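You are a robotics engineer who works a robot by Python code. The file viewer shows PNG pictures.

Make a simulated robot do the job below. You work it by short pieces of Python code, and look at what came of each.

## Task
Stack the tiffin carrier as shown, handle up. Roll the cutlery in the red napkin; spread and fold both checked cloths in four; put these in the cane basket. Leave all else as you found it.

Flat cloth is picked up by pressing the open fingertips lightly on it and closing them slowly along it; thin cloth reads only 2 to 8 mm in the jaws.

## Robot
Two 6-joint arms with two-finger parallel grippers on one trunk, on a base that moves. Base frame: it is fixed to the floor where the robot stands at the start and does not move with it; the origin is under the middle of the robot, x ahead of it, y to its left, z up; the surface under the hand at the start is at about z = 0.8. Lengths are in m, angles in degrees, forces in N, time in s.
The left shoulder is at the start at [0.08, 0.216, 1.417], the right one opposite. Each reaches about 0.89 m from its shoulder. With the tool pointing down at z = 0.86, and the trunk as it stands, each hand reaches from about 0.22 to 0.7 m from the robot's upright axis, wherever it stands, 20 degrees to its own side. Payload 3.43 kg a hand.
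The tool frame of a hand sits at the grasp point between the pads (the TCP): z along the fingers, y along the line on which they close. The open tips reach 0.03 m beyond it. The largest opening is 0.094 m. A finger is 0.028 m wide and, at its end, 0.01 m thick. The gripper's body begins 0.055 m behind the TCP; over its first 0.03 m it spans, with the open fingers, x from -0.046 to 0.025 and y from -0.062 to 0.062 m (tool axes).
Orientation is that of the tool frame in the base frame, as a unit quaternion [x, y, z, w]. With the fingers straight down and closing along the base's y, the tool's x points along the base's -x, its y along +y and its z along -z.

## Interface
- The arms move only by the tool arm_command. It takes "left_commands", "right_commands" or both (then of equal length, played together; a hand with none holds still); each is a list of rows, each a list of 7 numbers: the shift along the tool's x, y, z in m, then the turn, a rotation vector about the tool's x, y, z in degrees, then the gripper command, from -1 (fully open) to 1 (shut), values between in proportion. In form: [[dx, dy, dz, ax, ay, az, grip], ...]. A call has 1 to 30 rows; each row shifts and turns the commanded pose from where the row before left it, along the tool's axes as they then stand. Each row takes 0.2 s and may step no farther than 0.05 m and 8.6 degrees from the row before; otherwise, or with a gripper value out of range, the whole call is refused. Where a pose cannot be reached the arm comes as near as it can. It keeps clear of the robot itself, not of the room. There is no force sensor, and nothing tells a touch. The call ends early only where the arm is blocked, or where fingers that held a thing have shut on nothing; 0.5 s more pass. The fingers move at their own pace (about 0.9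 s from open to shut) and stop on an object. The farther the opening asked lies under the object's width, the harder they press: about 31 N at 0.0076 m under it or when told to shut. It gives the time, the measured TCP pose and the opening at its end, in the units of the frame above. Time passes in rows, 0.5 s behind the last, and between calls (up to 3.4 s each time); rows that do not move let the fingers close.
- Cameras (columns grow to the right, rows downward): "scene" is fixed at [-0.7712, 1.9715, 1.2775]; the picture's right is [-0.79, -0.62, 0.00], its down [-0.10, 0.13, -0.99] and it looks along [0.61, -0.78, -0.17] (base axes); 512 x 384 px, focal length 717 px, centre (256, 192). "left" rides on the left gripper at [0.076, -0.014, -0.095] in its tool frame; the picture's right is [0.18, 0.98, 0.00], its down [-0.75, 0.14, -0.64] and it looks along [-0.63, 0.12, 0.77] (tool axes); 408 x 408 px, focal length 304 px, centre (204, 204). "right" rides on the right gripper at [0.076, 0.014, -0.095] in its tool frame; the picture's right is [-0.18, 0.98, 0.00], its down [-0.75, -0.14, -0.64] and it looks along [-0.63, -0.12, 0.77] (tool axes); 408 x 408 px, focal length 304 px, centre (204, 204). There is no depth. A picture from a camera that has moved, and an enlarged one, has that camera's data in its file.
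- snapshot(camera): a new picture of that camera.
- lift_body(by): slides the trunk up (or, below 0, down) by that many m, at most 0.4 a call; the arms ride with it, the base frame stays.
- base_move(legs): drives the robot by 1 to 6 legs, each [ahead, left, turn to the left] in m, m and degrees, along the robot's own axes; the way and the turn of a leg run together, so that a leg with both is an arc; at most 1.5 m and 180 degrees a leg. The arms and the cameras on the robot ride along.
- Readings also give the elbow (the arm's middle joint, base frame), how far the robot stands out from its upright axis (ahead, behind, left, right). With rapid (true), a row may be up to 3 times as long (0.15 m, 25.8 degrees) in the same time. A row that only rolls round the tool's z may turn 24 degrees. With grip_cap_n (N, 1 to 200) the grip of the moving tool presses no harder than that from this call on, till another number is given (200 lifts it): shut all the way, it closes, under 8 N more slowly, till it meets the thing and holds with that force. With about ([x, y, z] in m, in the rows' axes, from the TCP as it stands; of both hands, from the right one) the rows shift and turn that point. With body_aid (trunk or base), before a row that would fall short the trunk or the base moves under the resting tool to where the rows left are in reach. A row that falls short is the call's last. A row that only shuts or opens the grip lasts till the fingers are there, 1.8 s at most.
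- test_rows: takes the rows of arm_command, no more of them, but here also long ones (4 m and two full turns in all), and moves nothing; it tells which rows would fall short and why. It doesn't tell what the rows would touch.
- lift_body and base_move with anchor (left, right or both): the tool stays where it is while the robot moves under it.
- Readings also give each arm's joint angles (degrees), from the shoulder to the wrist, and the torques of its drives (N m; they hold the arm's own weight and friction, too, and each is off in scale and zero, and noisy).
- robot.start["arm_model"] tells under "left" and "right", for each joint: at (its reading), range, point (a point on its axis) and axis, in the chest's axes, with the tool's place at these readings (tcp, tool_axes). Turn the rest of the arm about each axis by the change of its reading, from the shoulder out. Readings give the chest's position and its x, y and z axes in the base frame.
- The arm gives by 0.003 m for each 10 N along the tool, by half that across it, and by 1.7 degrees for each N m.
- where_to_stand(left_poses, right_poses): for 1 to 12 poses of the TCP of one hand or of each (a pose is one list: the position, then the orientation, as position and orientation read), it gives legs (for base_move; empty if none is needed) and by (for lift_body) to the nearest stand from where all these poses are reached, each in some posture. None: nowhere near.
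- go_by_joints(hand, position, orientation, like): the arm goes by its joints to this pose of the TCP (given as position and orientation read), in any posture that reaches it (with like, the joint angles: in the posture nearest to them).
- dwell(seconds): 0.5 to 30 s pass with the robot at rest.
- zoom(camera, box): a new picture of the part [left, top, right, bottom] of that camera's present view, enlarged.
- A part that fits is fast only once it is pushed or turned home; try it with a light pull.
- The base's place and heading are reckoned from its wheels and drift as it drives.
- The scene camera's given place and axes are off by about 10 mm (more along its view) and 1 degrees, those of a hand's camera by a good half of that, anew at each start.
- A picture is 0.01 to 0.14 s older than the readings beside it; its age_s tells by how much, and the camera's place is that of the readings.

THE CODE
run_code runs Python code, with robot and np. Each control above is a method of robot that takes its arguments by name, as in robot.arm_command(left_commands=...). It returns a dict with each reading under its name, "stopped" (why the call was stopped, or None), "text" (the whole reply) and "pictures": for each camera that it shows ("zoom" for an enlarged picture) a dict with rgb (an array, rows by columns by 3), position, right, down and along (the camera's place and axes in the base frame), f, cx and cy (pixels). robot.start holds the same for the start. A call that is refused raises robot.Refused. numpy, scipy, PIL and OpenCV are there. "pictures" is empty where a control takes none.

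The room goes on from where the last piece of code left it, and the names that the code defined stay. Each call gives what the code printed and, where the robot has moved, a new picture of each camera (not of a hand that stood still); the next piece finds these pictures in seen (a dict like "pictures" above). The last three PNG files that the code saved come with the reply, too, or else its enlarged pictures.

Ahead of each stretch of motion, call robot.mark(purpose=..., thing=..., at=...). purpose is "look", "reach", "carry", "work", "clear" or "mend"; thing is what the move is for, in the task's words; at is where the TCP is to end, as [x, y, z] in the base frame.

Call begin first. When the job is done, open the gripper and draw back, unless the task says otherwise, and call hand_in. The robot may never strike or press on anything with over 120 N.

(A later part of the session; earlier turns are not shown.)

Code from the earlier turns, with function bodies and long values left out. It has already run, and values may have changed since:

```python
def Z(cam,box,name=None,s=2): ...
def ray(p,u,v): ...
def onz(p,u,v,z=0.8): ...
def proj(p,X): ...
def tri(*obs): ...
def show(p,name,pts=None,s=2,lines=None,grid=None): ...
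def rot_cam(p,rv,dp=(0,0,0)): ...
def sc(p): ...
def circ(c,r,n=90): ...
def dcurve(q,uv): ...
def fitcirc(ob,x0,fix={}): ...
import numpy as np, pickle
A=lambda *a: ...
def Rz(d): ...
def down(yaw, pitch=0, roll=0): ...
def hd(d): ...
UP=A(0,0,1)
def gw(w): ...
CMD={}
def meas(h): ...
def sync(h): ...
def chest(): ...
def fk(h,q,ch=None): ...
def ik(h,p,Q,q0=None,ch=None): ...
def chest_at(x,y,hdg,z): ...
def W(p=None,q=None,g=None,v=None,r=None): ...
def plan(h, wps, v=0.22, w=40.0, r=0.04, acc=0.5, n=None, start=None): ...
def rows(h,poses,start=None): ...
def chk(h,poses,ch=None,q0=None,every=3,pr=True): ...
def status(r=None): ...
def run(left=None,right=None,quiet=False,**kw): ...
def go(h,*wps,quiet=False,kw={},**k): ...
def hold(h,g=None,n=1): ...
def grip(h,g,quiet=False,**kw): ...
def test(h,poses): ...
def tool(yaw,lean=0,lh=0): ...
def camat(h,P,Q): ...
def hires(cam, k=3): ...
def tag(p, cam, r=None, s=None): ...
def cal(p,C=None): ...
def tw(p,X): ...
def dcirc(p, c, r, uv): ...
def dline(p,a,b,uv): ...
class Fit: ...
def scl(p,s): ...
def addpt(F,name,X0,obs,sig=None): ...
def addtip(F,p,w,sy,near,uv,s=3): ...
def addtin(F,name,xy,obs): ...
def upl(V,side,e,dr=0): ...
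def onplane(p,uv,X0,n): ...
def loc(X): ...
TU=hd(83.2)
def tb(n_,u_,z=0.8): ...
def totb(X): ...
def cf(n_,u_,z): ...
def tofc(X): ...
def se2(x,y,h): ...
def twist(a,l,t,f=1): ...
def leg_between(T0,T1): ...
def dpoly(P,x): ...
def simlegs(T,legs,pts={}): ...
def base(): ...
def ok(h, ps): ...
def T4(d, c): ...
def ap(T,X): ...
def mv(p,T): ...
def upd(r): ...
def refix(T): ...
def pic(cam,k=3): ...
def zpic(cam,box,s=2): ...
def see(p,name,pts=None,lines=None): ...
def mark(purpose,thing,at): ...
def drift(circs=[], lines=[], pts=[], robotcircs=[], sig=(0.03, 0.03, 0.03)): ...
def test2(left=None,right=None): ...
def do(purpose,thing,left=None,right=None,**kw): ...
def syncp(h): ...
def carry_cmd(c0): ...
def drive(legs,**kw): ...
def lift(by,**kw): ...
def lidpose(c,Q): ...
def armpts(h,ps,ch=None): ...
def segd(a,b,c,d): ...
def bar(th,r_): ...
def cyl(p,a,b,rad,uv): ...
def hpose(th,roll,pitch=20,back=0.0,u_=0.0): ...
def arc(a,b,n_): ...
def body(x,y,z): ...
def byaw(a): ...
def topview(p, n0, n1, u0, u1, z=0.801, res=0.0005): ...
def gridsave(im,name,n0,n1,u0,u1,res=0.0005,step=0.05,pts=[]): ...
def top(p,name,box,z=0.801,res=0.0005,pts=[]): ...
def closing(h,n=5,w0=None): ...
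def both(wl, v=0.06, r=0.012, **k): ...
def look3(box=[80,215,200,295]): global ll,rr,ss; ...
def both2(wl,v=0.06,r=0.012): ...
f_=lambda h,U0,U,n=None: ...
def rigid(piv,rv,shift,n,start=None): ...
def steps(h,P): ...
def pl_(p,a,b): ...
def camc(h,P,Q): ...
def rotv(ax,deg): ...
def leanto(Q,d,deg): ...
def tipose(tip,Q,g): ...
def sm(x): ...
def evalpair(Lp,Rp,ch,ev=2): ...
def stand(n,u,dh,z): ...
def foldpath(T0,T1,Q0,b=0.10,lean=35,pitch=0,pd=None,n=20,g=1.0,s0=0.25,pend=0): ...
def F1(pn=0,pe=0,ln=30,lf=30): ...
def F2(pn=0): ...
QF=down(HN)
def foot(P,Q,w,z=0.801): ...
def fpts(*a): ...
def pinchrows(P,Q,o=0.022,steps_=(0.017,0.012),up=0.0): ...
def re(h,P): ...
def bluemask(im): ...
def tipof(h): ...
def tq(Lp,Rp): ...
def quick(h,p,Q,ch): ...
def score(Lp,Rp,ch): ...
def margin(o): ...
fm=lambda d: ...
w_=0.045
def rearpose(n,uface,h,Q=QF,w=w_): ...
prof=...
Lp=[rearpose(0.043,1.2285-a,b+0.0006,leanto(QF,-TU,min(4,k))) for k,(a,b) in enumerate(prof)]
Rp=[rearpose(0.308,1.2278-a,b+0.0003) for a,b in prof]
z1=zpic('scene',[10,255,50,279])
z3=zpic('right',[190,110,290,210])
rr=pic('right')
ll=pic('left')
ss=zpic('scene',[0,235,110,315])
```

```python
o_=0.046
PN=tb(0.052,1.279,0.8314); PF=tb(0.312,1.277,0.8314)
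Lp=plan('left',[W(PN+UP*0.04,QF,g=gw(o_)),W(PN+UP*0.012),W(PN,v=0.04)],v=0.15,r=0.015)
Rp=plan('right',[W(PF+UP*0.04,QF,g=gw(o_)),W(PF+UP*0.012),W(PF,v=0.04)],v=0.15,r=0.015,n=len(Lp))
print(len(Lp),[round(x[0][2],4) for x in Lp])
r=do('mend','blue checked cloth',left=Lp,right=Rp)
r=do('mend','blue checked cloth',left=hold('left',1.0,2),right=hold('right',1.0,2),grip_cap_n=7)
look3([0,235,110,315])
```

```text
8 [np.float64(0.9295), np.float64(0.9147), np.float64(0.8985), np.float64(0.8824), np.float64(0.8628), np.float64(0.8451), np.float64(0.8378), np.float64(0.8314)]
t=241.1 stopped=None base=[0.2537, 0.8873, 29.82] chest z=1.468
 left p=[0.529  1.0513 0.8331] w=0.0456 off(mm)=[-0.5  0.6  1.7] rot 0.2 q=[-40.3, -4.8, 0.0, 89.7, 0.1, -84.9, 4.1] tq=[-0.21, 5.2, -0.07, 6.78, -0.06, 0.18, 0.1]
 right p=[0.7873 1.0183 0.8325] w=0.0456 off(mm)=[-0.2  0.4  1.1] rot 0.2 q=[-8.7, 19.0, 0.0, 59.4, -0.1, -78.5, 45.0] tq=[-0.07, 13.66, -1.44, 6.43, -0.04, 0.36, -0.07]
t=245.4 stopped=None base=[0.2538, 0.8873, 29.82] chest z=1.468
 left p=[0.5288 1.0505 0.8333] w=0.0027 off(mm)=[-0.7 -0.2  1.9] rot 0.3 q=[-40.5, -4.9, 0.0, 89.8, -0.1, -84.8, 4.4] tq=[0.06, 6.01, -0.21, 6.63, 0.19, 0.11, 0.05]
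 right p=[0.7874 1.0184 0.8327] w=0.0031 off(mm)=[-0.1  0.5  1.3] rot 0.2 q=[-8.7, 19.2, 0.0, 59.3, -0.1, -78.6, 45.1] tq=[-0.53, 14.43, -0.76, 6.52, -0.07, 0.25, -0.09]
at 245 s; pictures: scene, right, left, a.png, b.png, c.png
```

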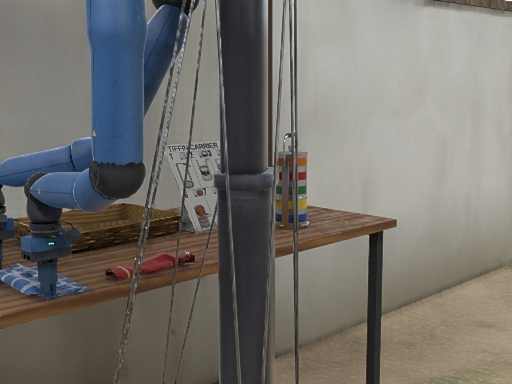

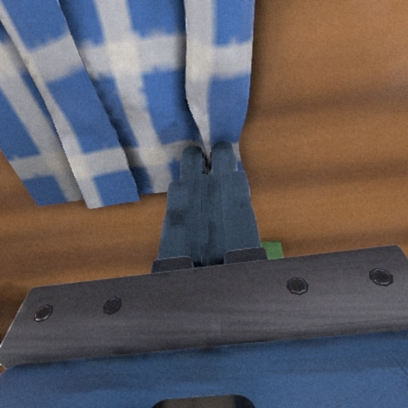

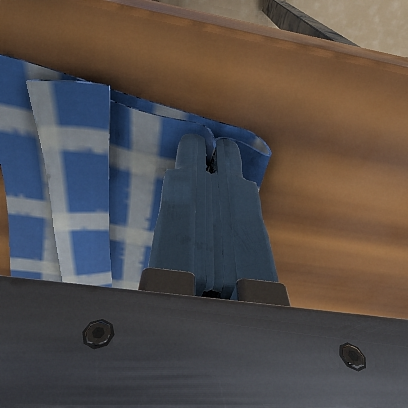

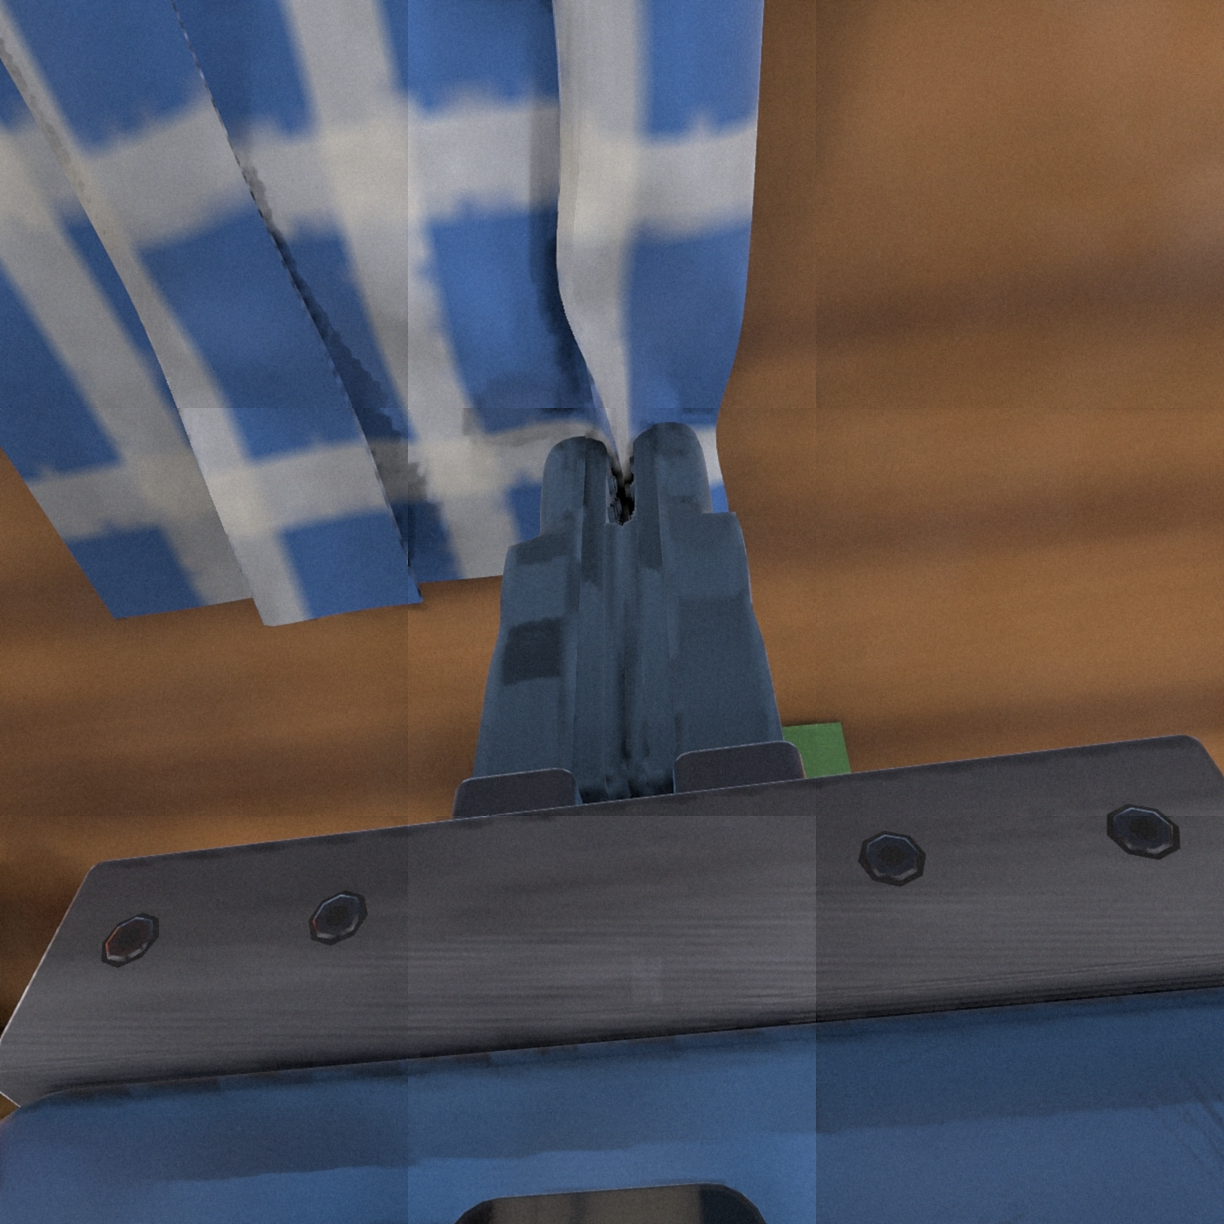

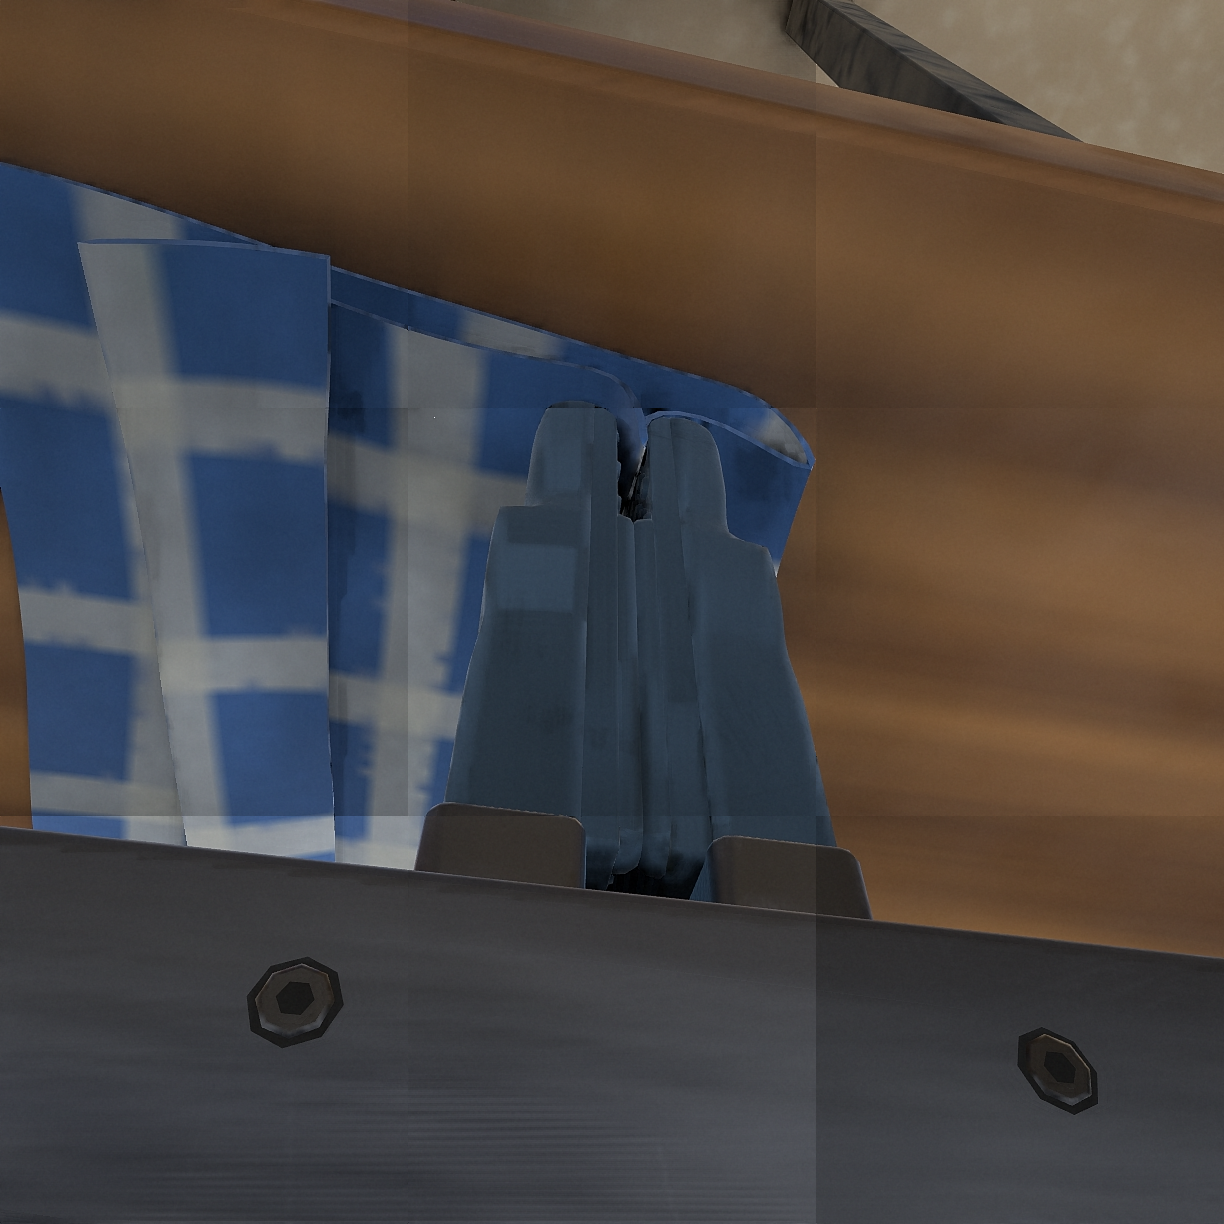

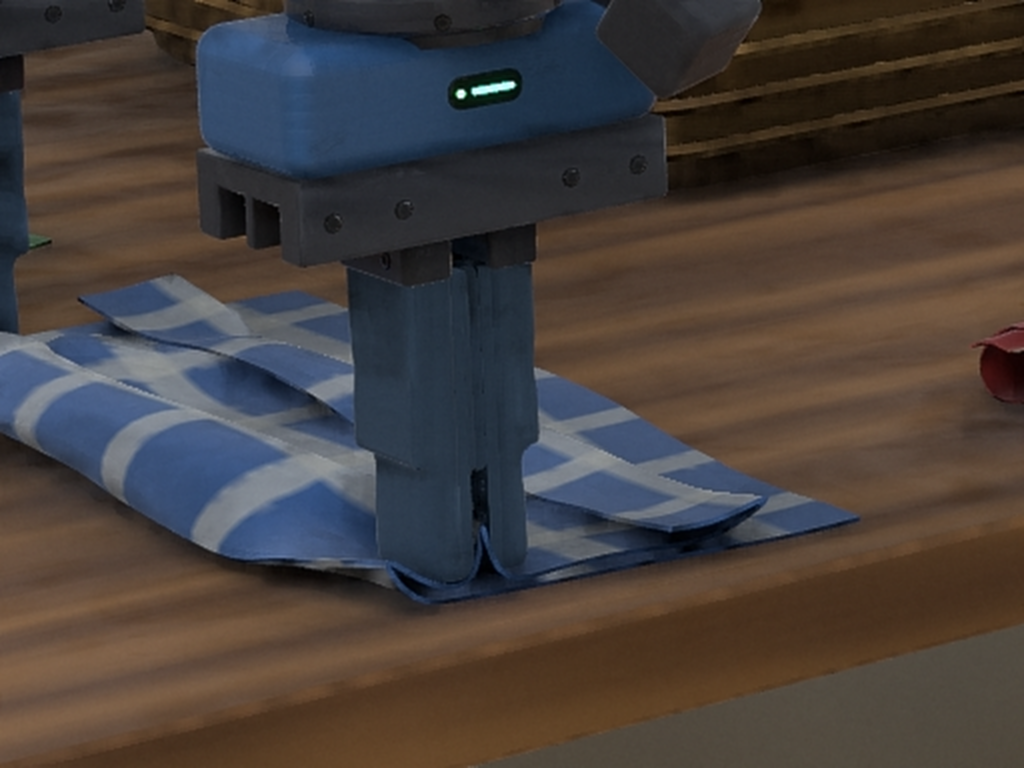

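```python
top(ll,'a.png',(0.0,0.14,1.16,1.34),0.802,0.0002)
top(rr,'b.png',(0.22,0.36,1.16,1.34),0.802,0.0002)
z1=zpic('scene',[30,282,70,306]); see(z1,'c.png')
print([totb(onz(cal(ss),u,v,0.801)).round(4) for u,v in [(858,519),(302,291)]])
```

```text
[array([0.0254, 1.1875, 0.801 ]), array([0.3241, 1.175 , 0.801 ])]
at 245 s; pictures: a.png, b.png, c.png
```

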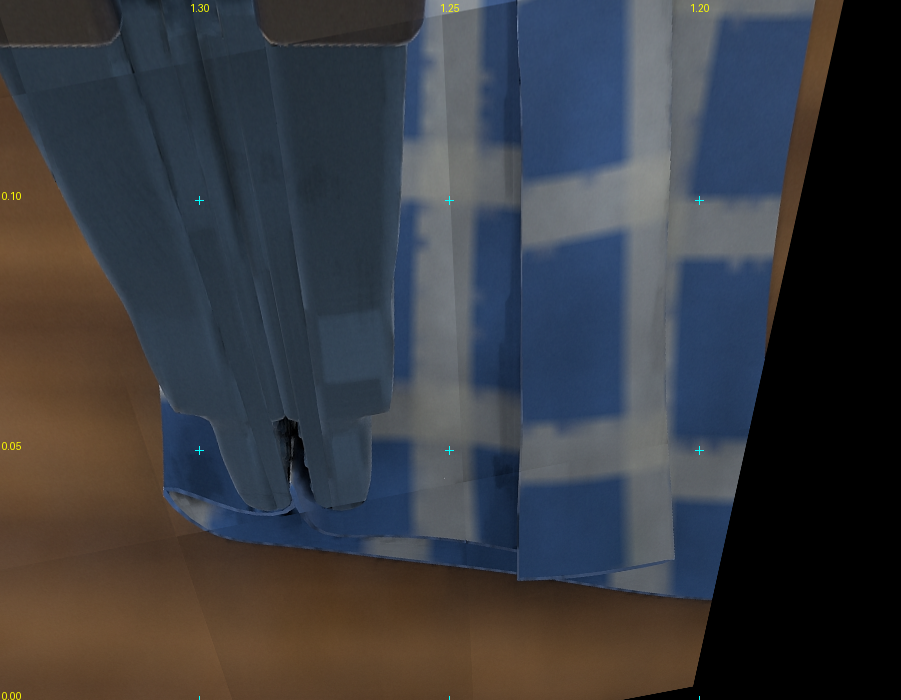

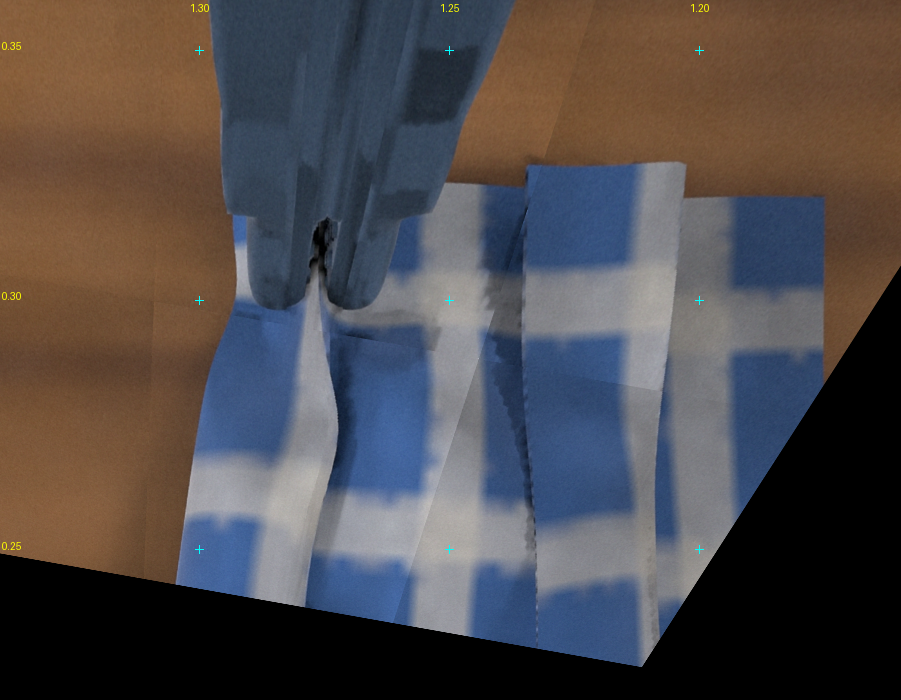

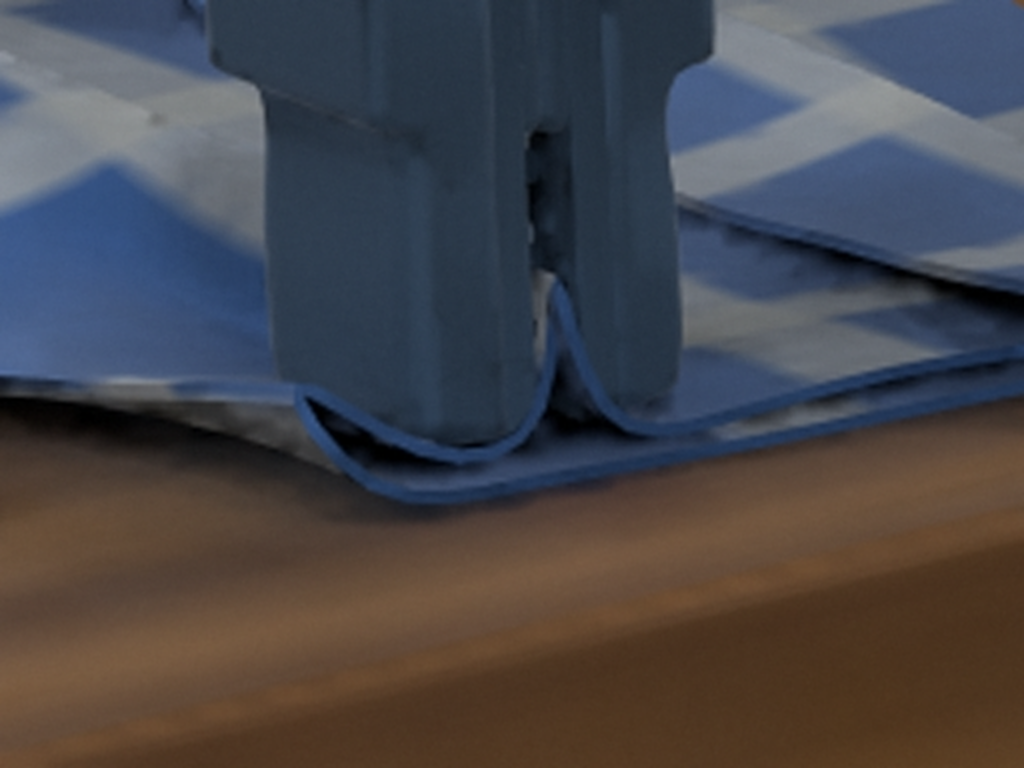

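```python
def upath(h,pts,Q=QF,n=None,v=0.1,r=0.02,g=None):
    n0=totb(tipof(h))[0]
    return plan(h,[W(tipose(tb(n0,u_,0.8+h_),Q,0)[0],Q,g=g) for u_,h_ in pts],v=v,r=r,n=n)
pts=[(1.272,0.022),(1.245,0.06),(1.212,0.094)]
Lp=upath('left',pts,n=10);Rp=upath('right',[(a-0.002,b) for a,b in pts],n=10)
t_=tq(Lp,Rp);print(t_)
if t_[0]:
    r=do('mend','blue checked cloth',left=Lp,right=Rp,grip_cap_n=20)
    look3([0,215,130,315])
```

```text
(True, '')
t=248.3 stopped=None base=[0.2538, 0.8873, 29.82] chest z=1.468
 left p=[0.521  0.9851 0.9251] w=0.0027 off(mm)=[-0.6  0.9  1.1] rot 0.3 q=[-52.0, -4.0, 0.0, 105.5, 0.0, -101.4, 15.8] tq=[0.24, 6.38, -0.45, 7.32, 0.12, 0.2, 0.03]
 right p=[0.7793 0.9512 0.9244] w=0.0027 off(mm)=[-0.2 -0.2  0.4] rot 0.3 q=[-2.1, 8.9, 0.0, 90.2, -0.1, -99.3, 38.4] tq=[-1.08, 13.39, -1.11, 7.54, -0.1, 0.23, -0.02]
at 248 s; pictures: scene, right, left, a.png, b.png, c.png
```

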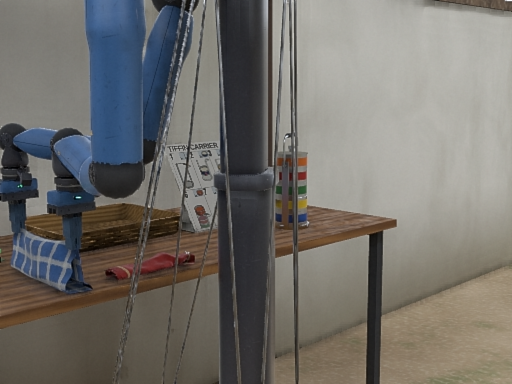

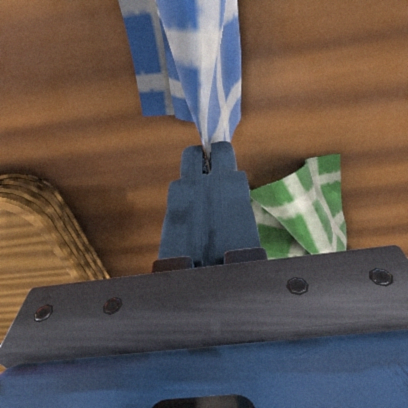

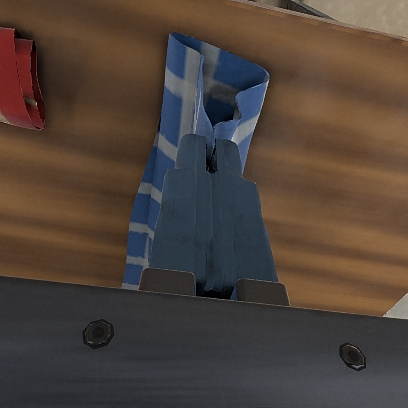

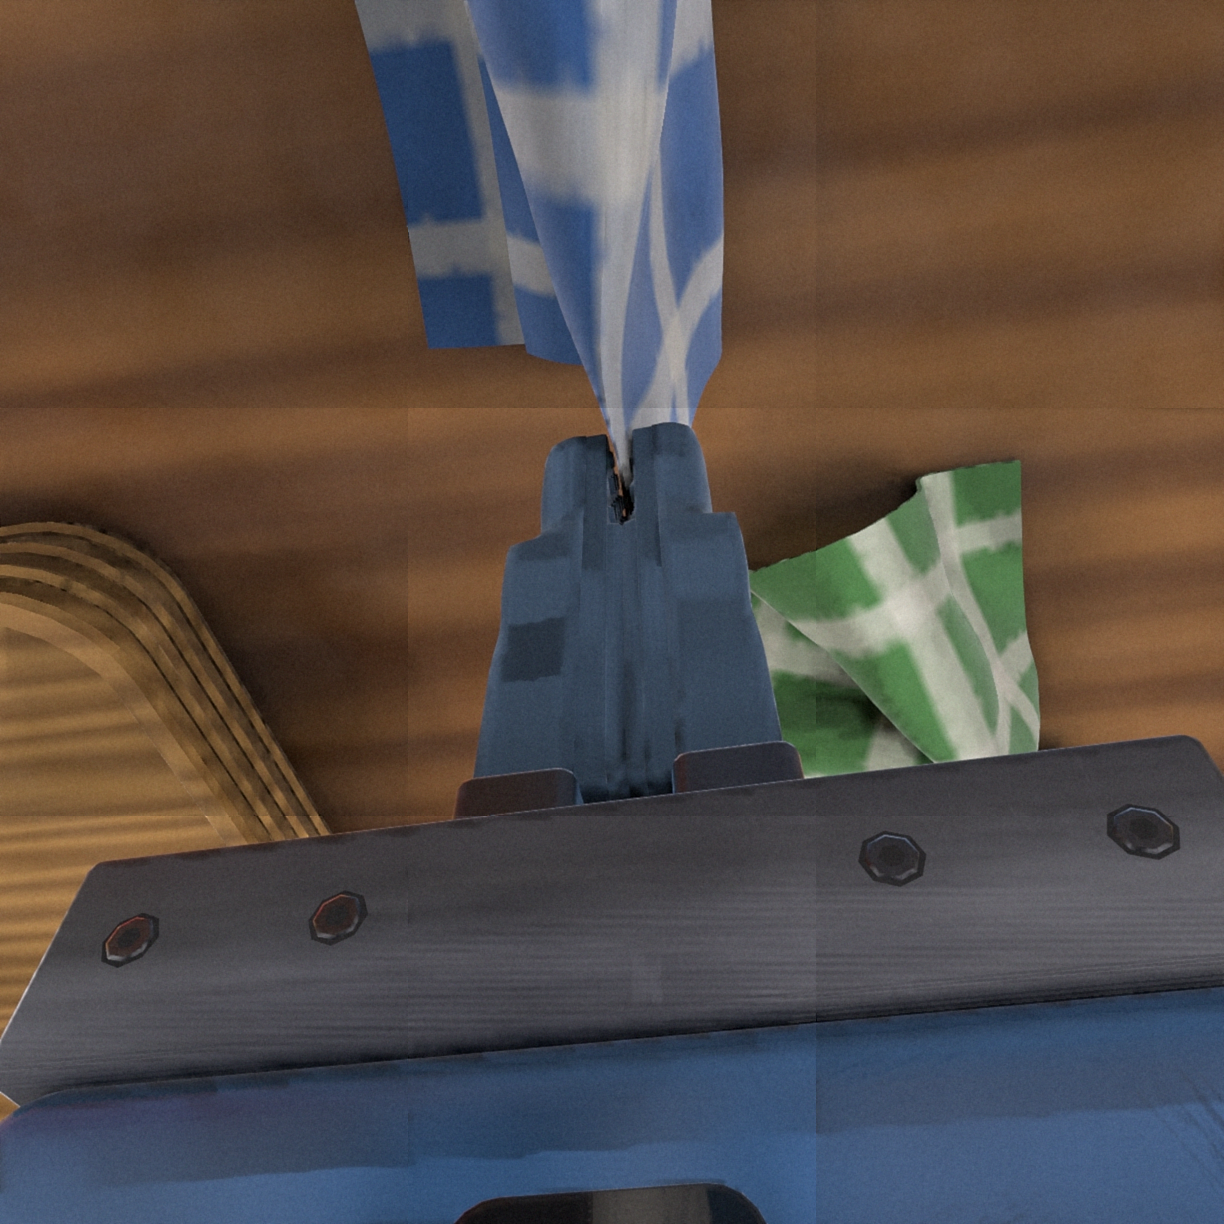

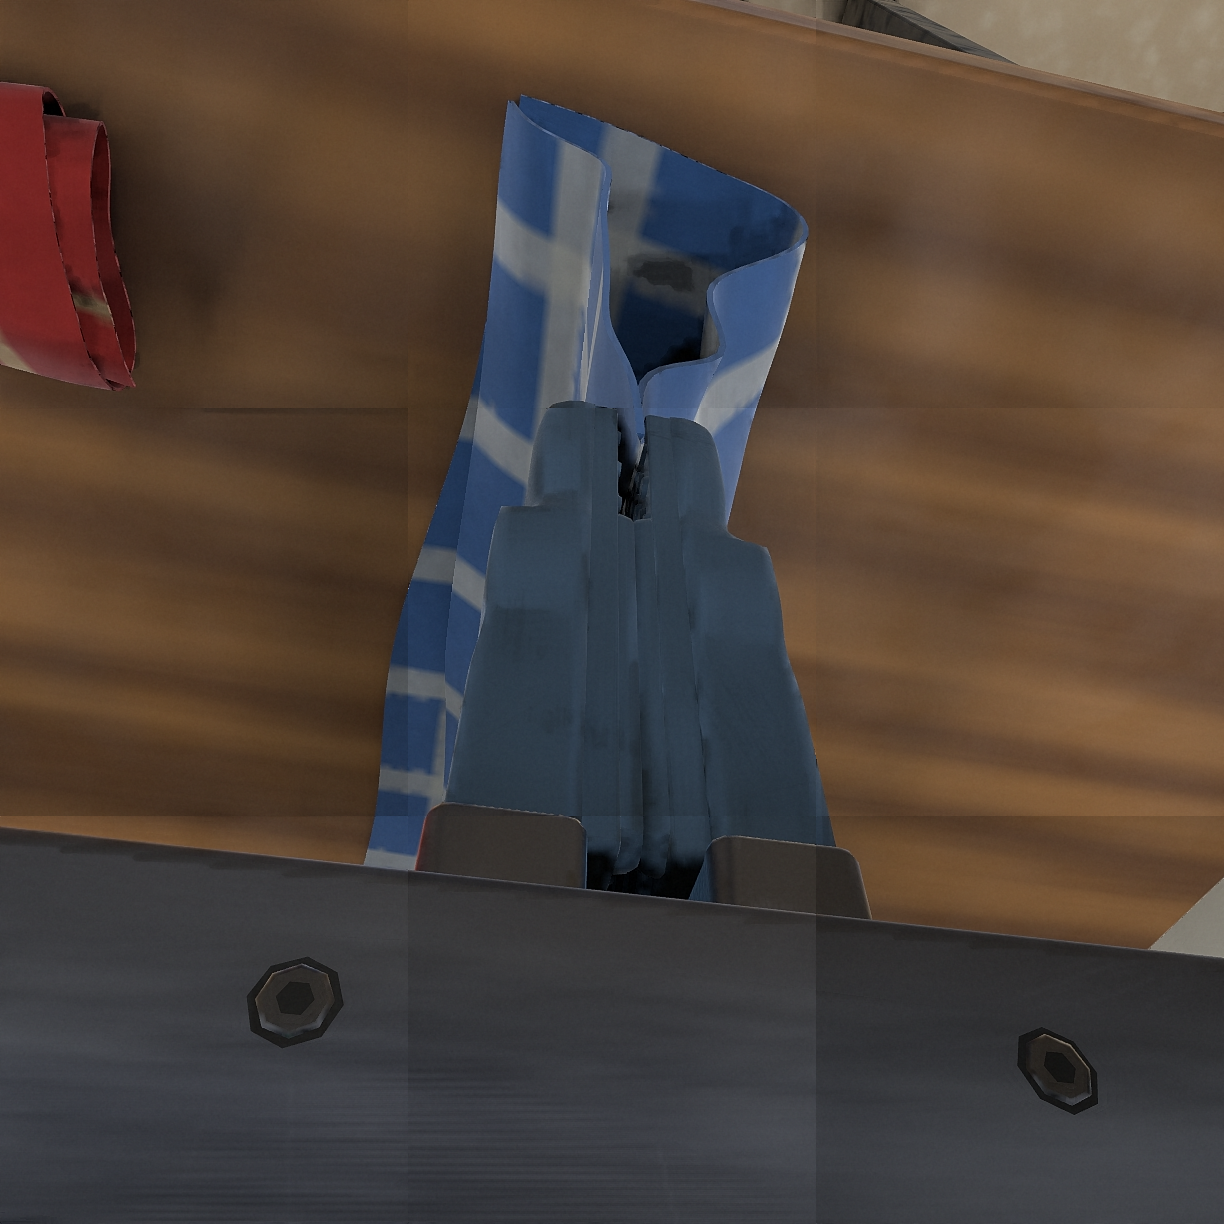

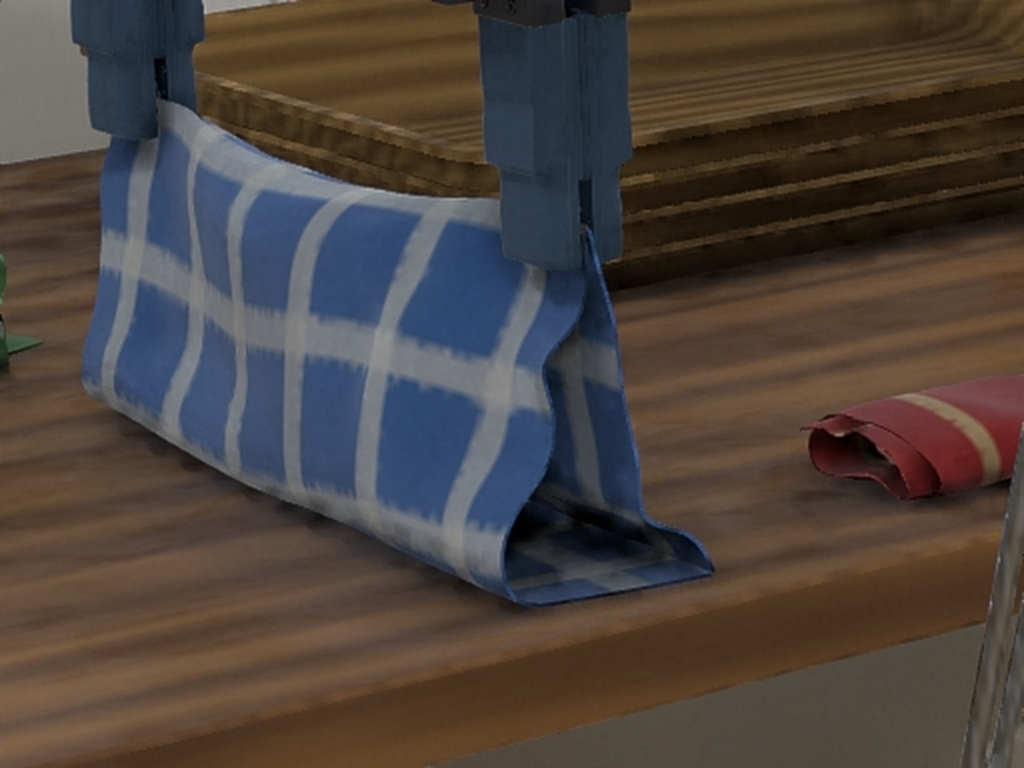

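```python
pts=[(1.25,0.075),(1.284,0.042),(1.301,0.014),(1.302,0.004),(1.302,0.0018)]
Lp=upath('left',pts,n=12,r=0.015);Rp=upath('right',[(a-0.010*min(1,(k+1)/3),b) for k,(a,b) in enumerate(pts)],n=12,r=0.015)
print([totb(x[0]).round(3)[1:] for x in Lp])
r=do('work','blue checked cloth',left=Lp,right=Rp)
ss0=zpic('scene',[0,235,110,315]); see(ss0,'c.png'); rr=pic('right');ll=pic('left'); see(rr,'a.png'); see(ll,'b.png')
```

```text
[array([1.217, 0.921]), array([1.228, 0.916]), array([1.239, 0.911]), array([1.249, 0.904]), array([1.259, 0.896]), array([1.268, 0.888]), array([1.277, 0.879]), array([1.285, 0.869]), array([1.292, 0.859]), array([1.298, 0.849]), array([1.302, 0.838]), array([1.302, 0.832])]
t=251.2 stopped=None base=[0.2538, 0.8873, 29.82] chest z=1.468
 left p=[0.5317 1.0745 0.8334] w=0.0027 off(mm)=[-0.6  1.   1.6] rot 0.3 q=[-36.2, -5.0, 0.0, 89.9, -0.1, -84.8, 0.0] tq=[0.52, 5.84, -0.28, 6.84, 0.19, 0.21, 0.04]
 right p=[0.7891 1.0329 0.8328] w=0.0027 off(mm)=[-0.1  0.1  1. ] rot 0.2 q=[-10.0, 21.3, 0.0, 56.0, -0.1, -77.4, 46.4] tq=[-0.28, 14.68, -0.97, 6.15, -0.11, 0.18, -0.01]
at 251 s; pictures: scene, right, left, c.png, a.png, b.png
```

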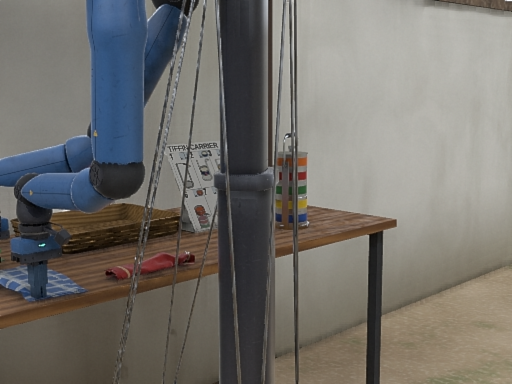

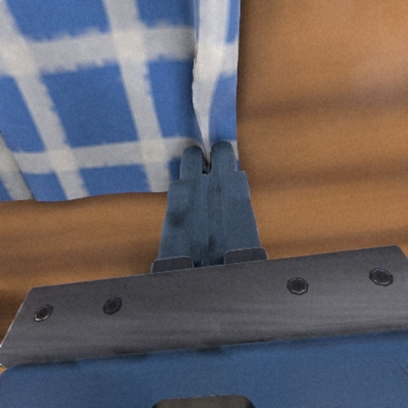

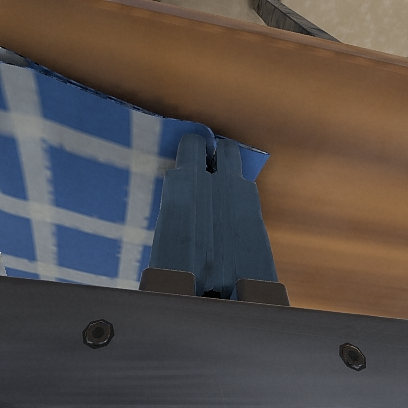

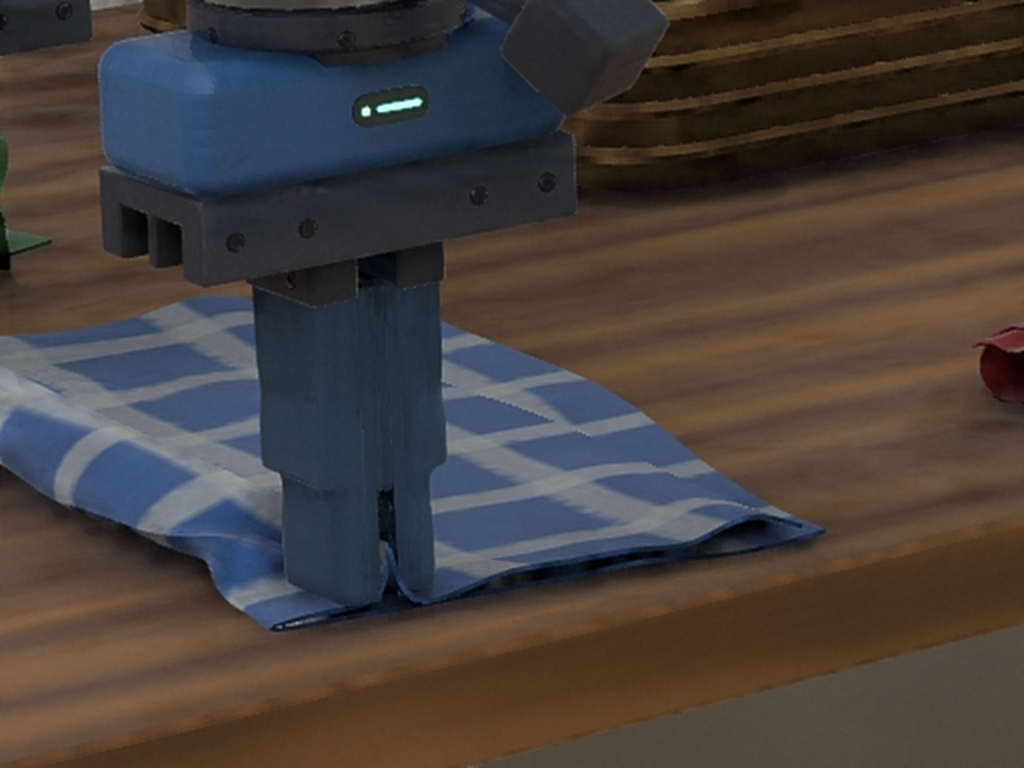

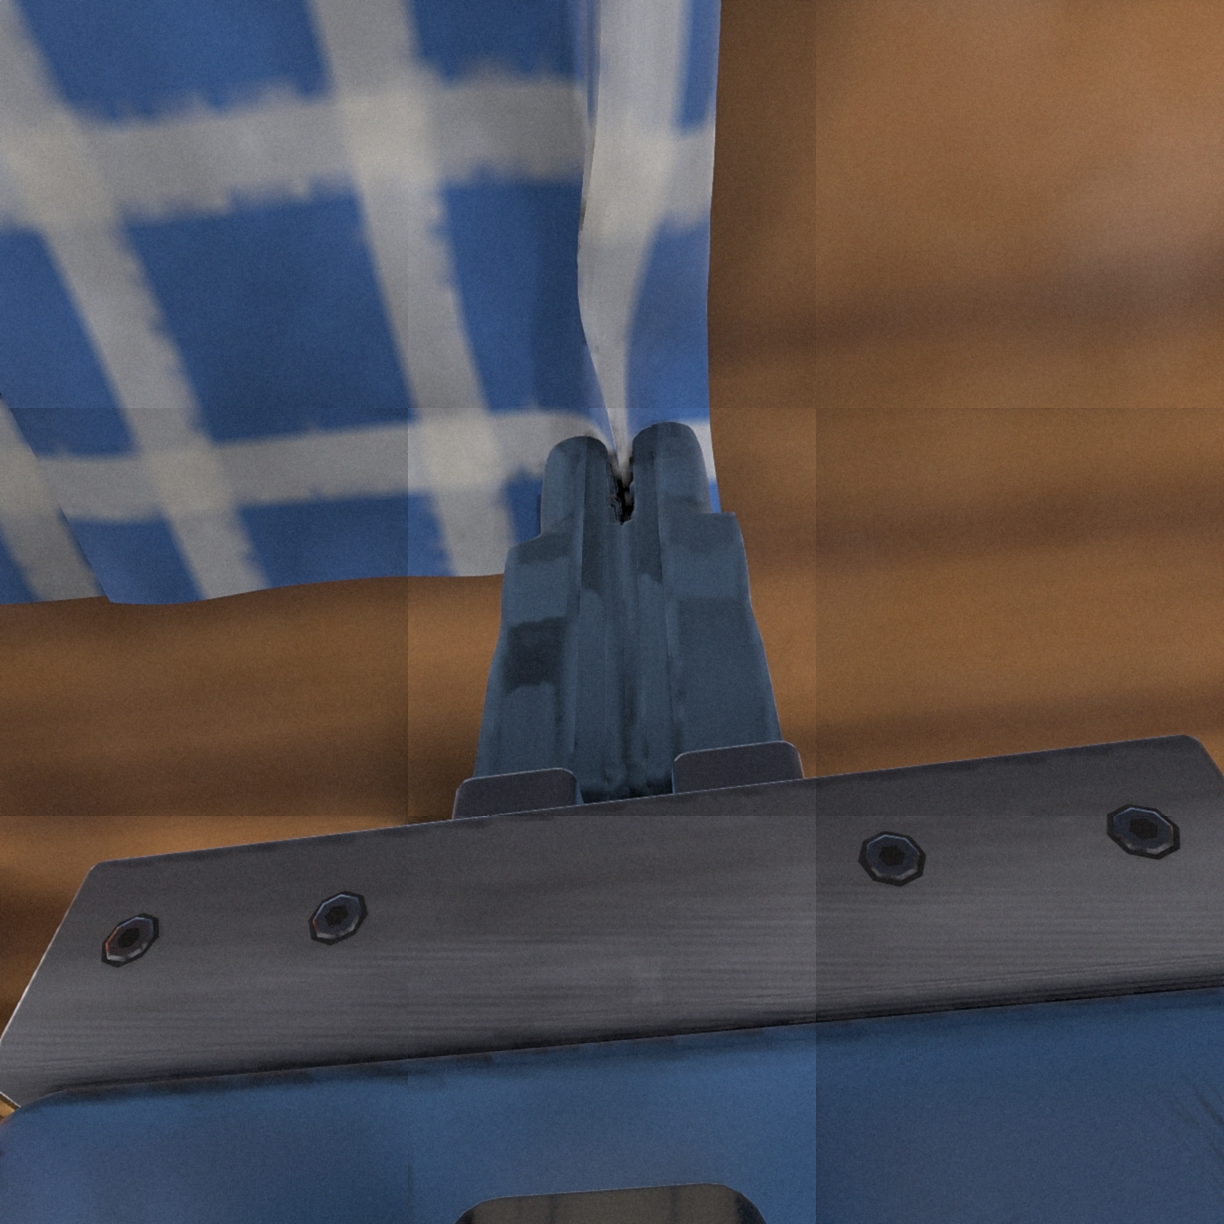

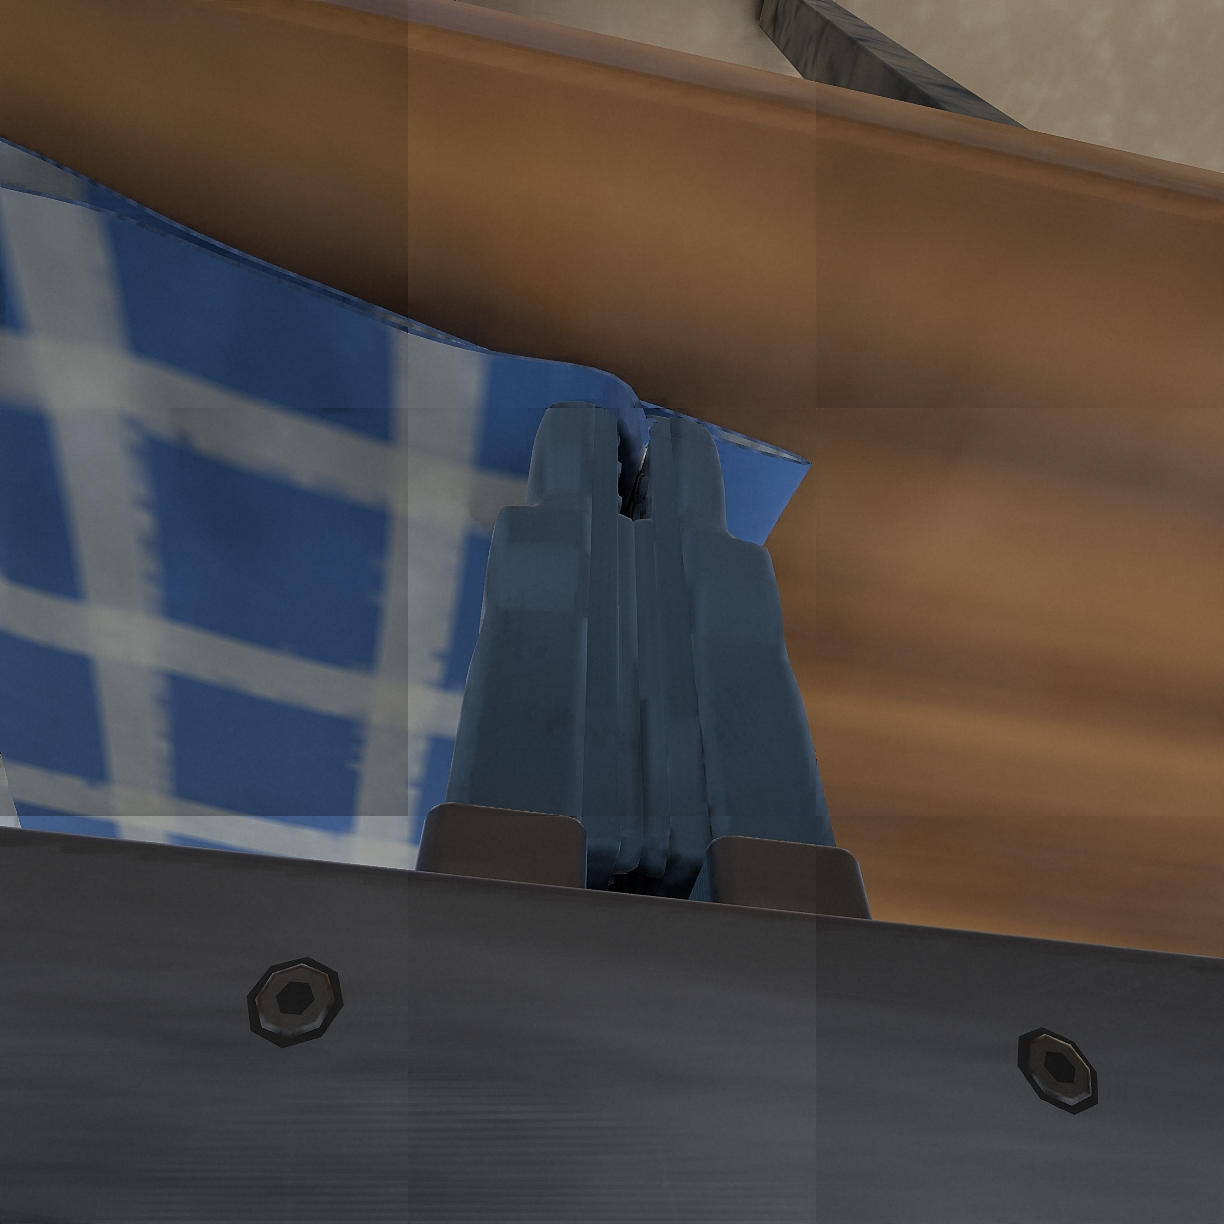

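```python
def unpinch(h,w=0.03,shift=np.zeros(3),n=4):
    p,Q,g=CMD[h]
    return [(p+shift*k/n,Q,gw(0.008+(w-0.008)*k/n)) for k in range(1,n+1)]+[(p+shift*1.02,Q,gw(w)),(p+shift+UP*0.001,Q,gw(w))]
L1=unpinch('left',0.03,TU*0.006);R1=unpinch('right',0.03,TU*0.002)
L2=plan('left',[W(L1[-1][0]+UP*0.03),W(tb(0.10,1.325,0.93),down(-40),g=gw(0.05))],v=0.12,start=L1[-1],n=8)
R2=plan('right',[W(R1[-1][0]+UP*0.03),W(tb(0.25,1.21,0.93),down(35),g=gw(0.05))],v=0.12,start=R1[-1],n=8)
print(evalpair(L1+L2,R1+R2,chest()),tq(L1+L2,R1+R2),steps('left',L1+L2),steps('right',R1+R2))
r=do('clear','blue checked cloth',left=L1+L2,right=R1+R2)
rr=pic('right');ll=pic('left')
top(ll,'a.png',(-0.02,0.38,1.10,1.42),0.804,0.0004)
top(rr,'b.png',(-0.02,0.38,1.10,1.42),0.804,0.0004)
ss=zpic('scene',[0,235,110,315]);see(ss,'c.png')
```

```text
({'left': (0.0, 15), 'right': (0.0, 14)}, 'arm gap 0.185 hand gap 0.189', 'q6min', [-102, -99], 'q4max', [100, 95], 'q4min', [89, 55]) (True, '') (np.float64(0.018916986251264808), np.float64(4.266403574773338)) (np.float64(0.01855879023737614), np.float64(4.272003661130071))
t=255.2 stopped=None base=[0.2538, 0.8873, 29.82] chest z=1.468
 left p=[0.5818 1.0918 0.9307] w=0.0490 off(mm)=[-0.8  1.1  0.7] rot 0.1 q=[-32.6, 1.7, 0.0, 100.2, 0.0, -101.8, -36.9] tq=[0.06, 8.08, -0.17, 7.29, 0.1, 0.16, 0.09]
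 right p=[0.7177 0.9591 0.9307] w=0.0493 off(mm)=[-0.3  0.4  0.7] rot 0.2 q=[-8.0, 1.5, 0.0, 100.4, 0.1, -101.9, 2.6] tq=[-0.5, 10.07, -0.78, 7.09, -0.15, -0.04, -0.04]
at 255 s; pictures: scene, right, left, a.png, b.png, c.png
```

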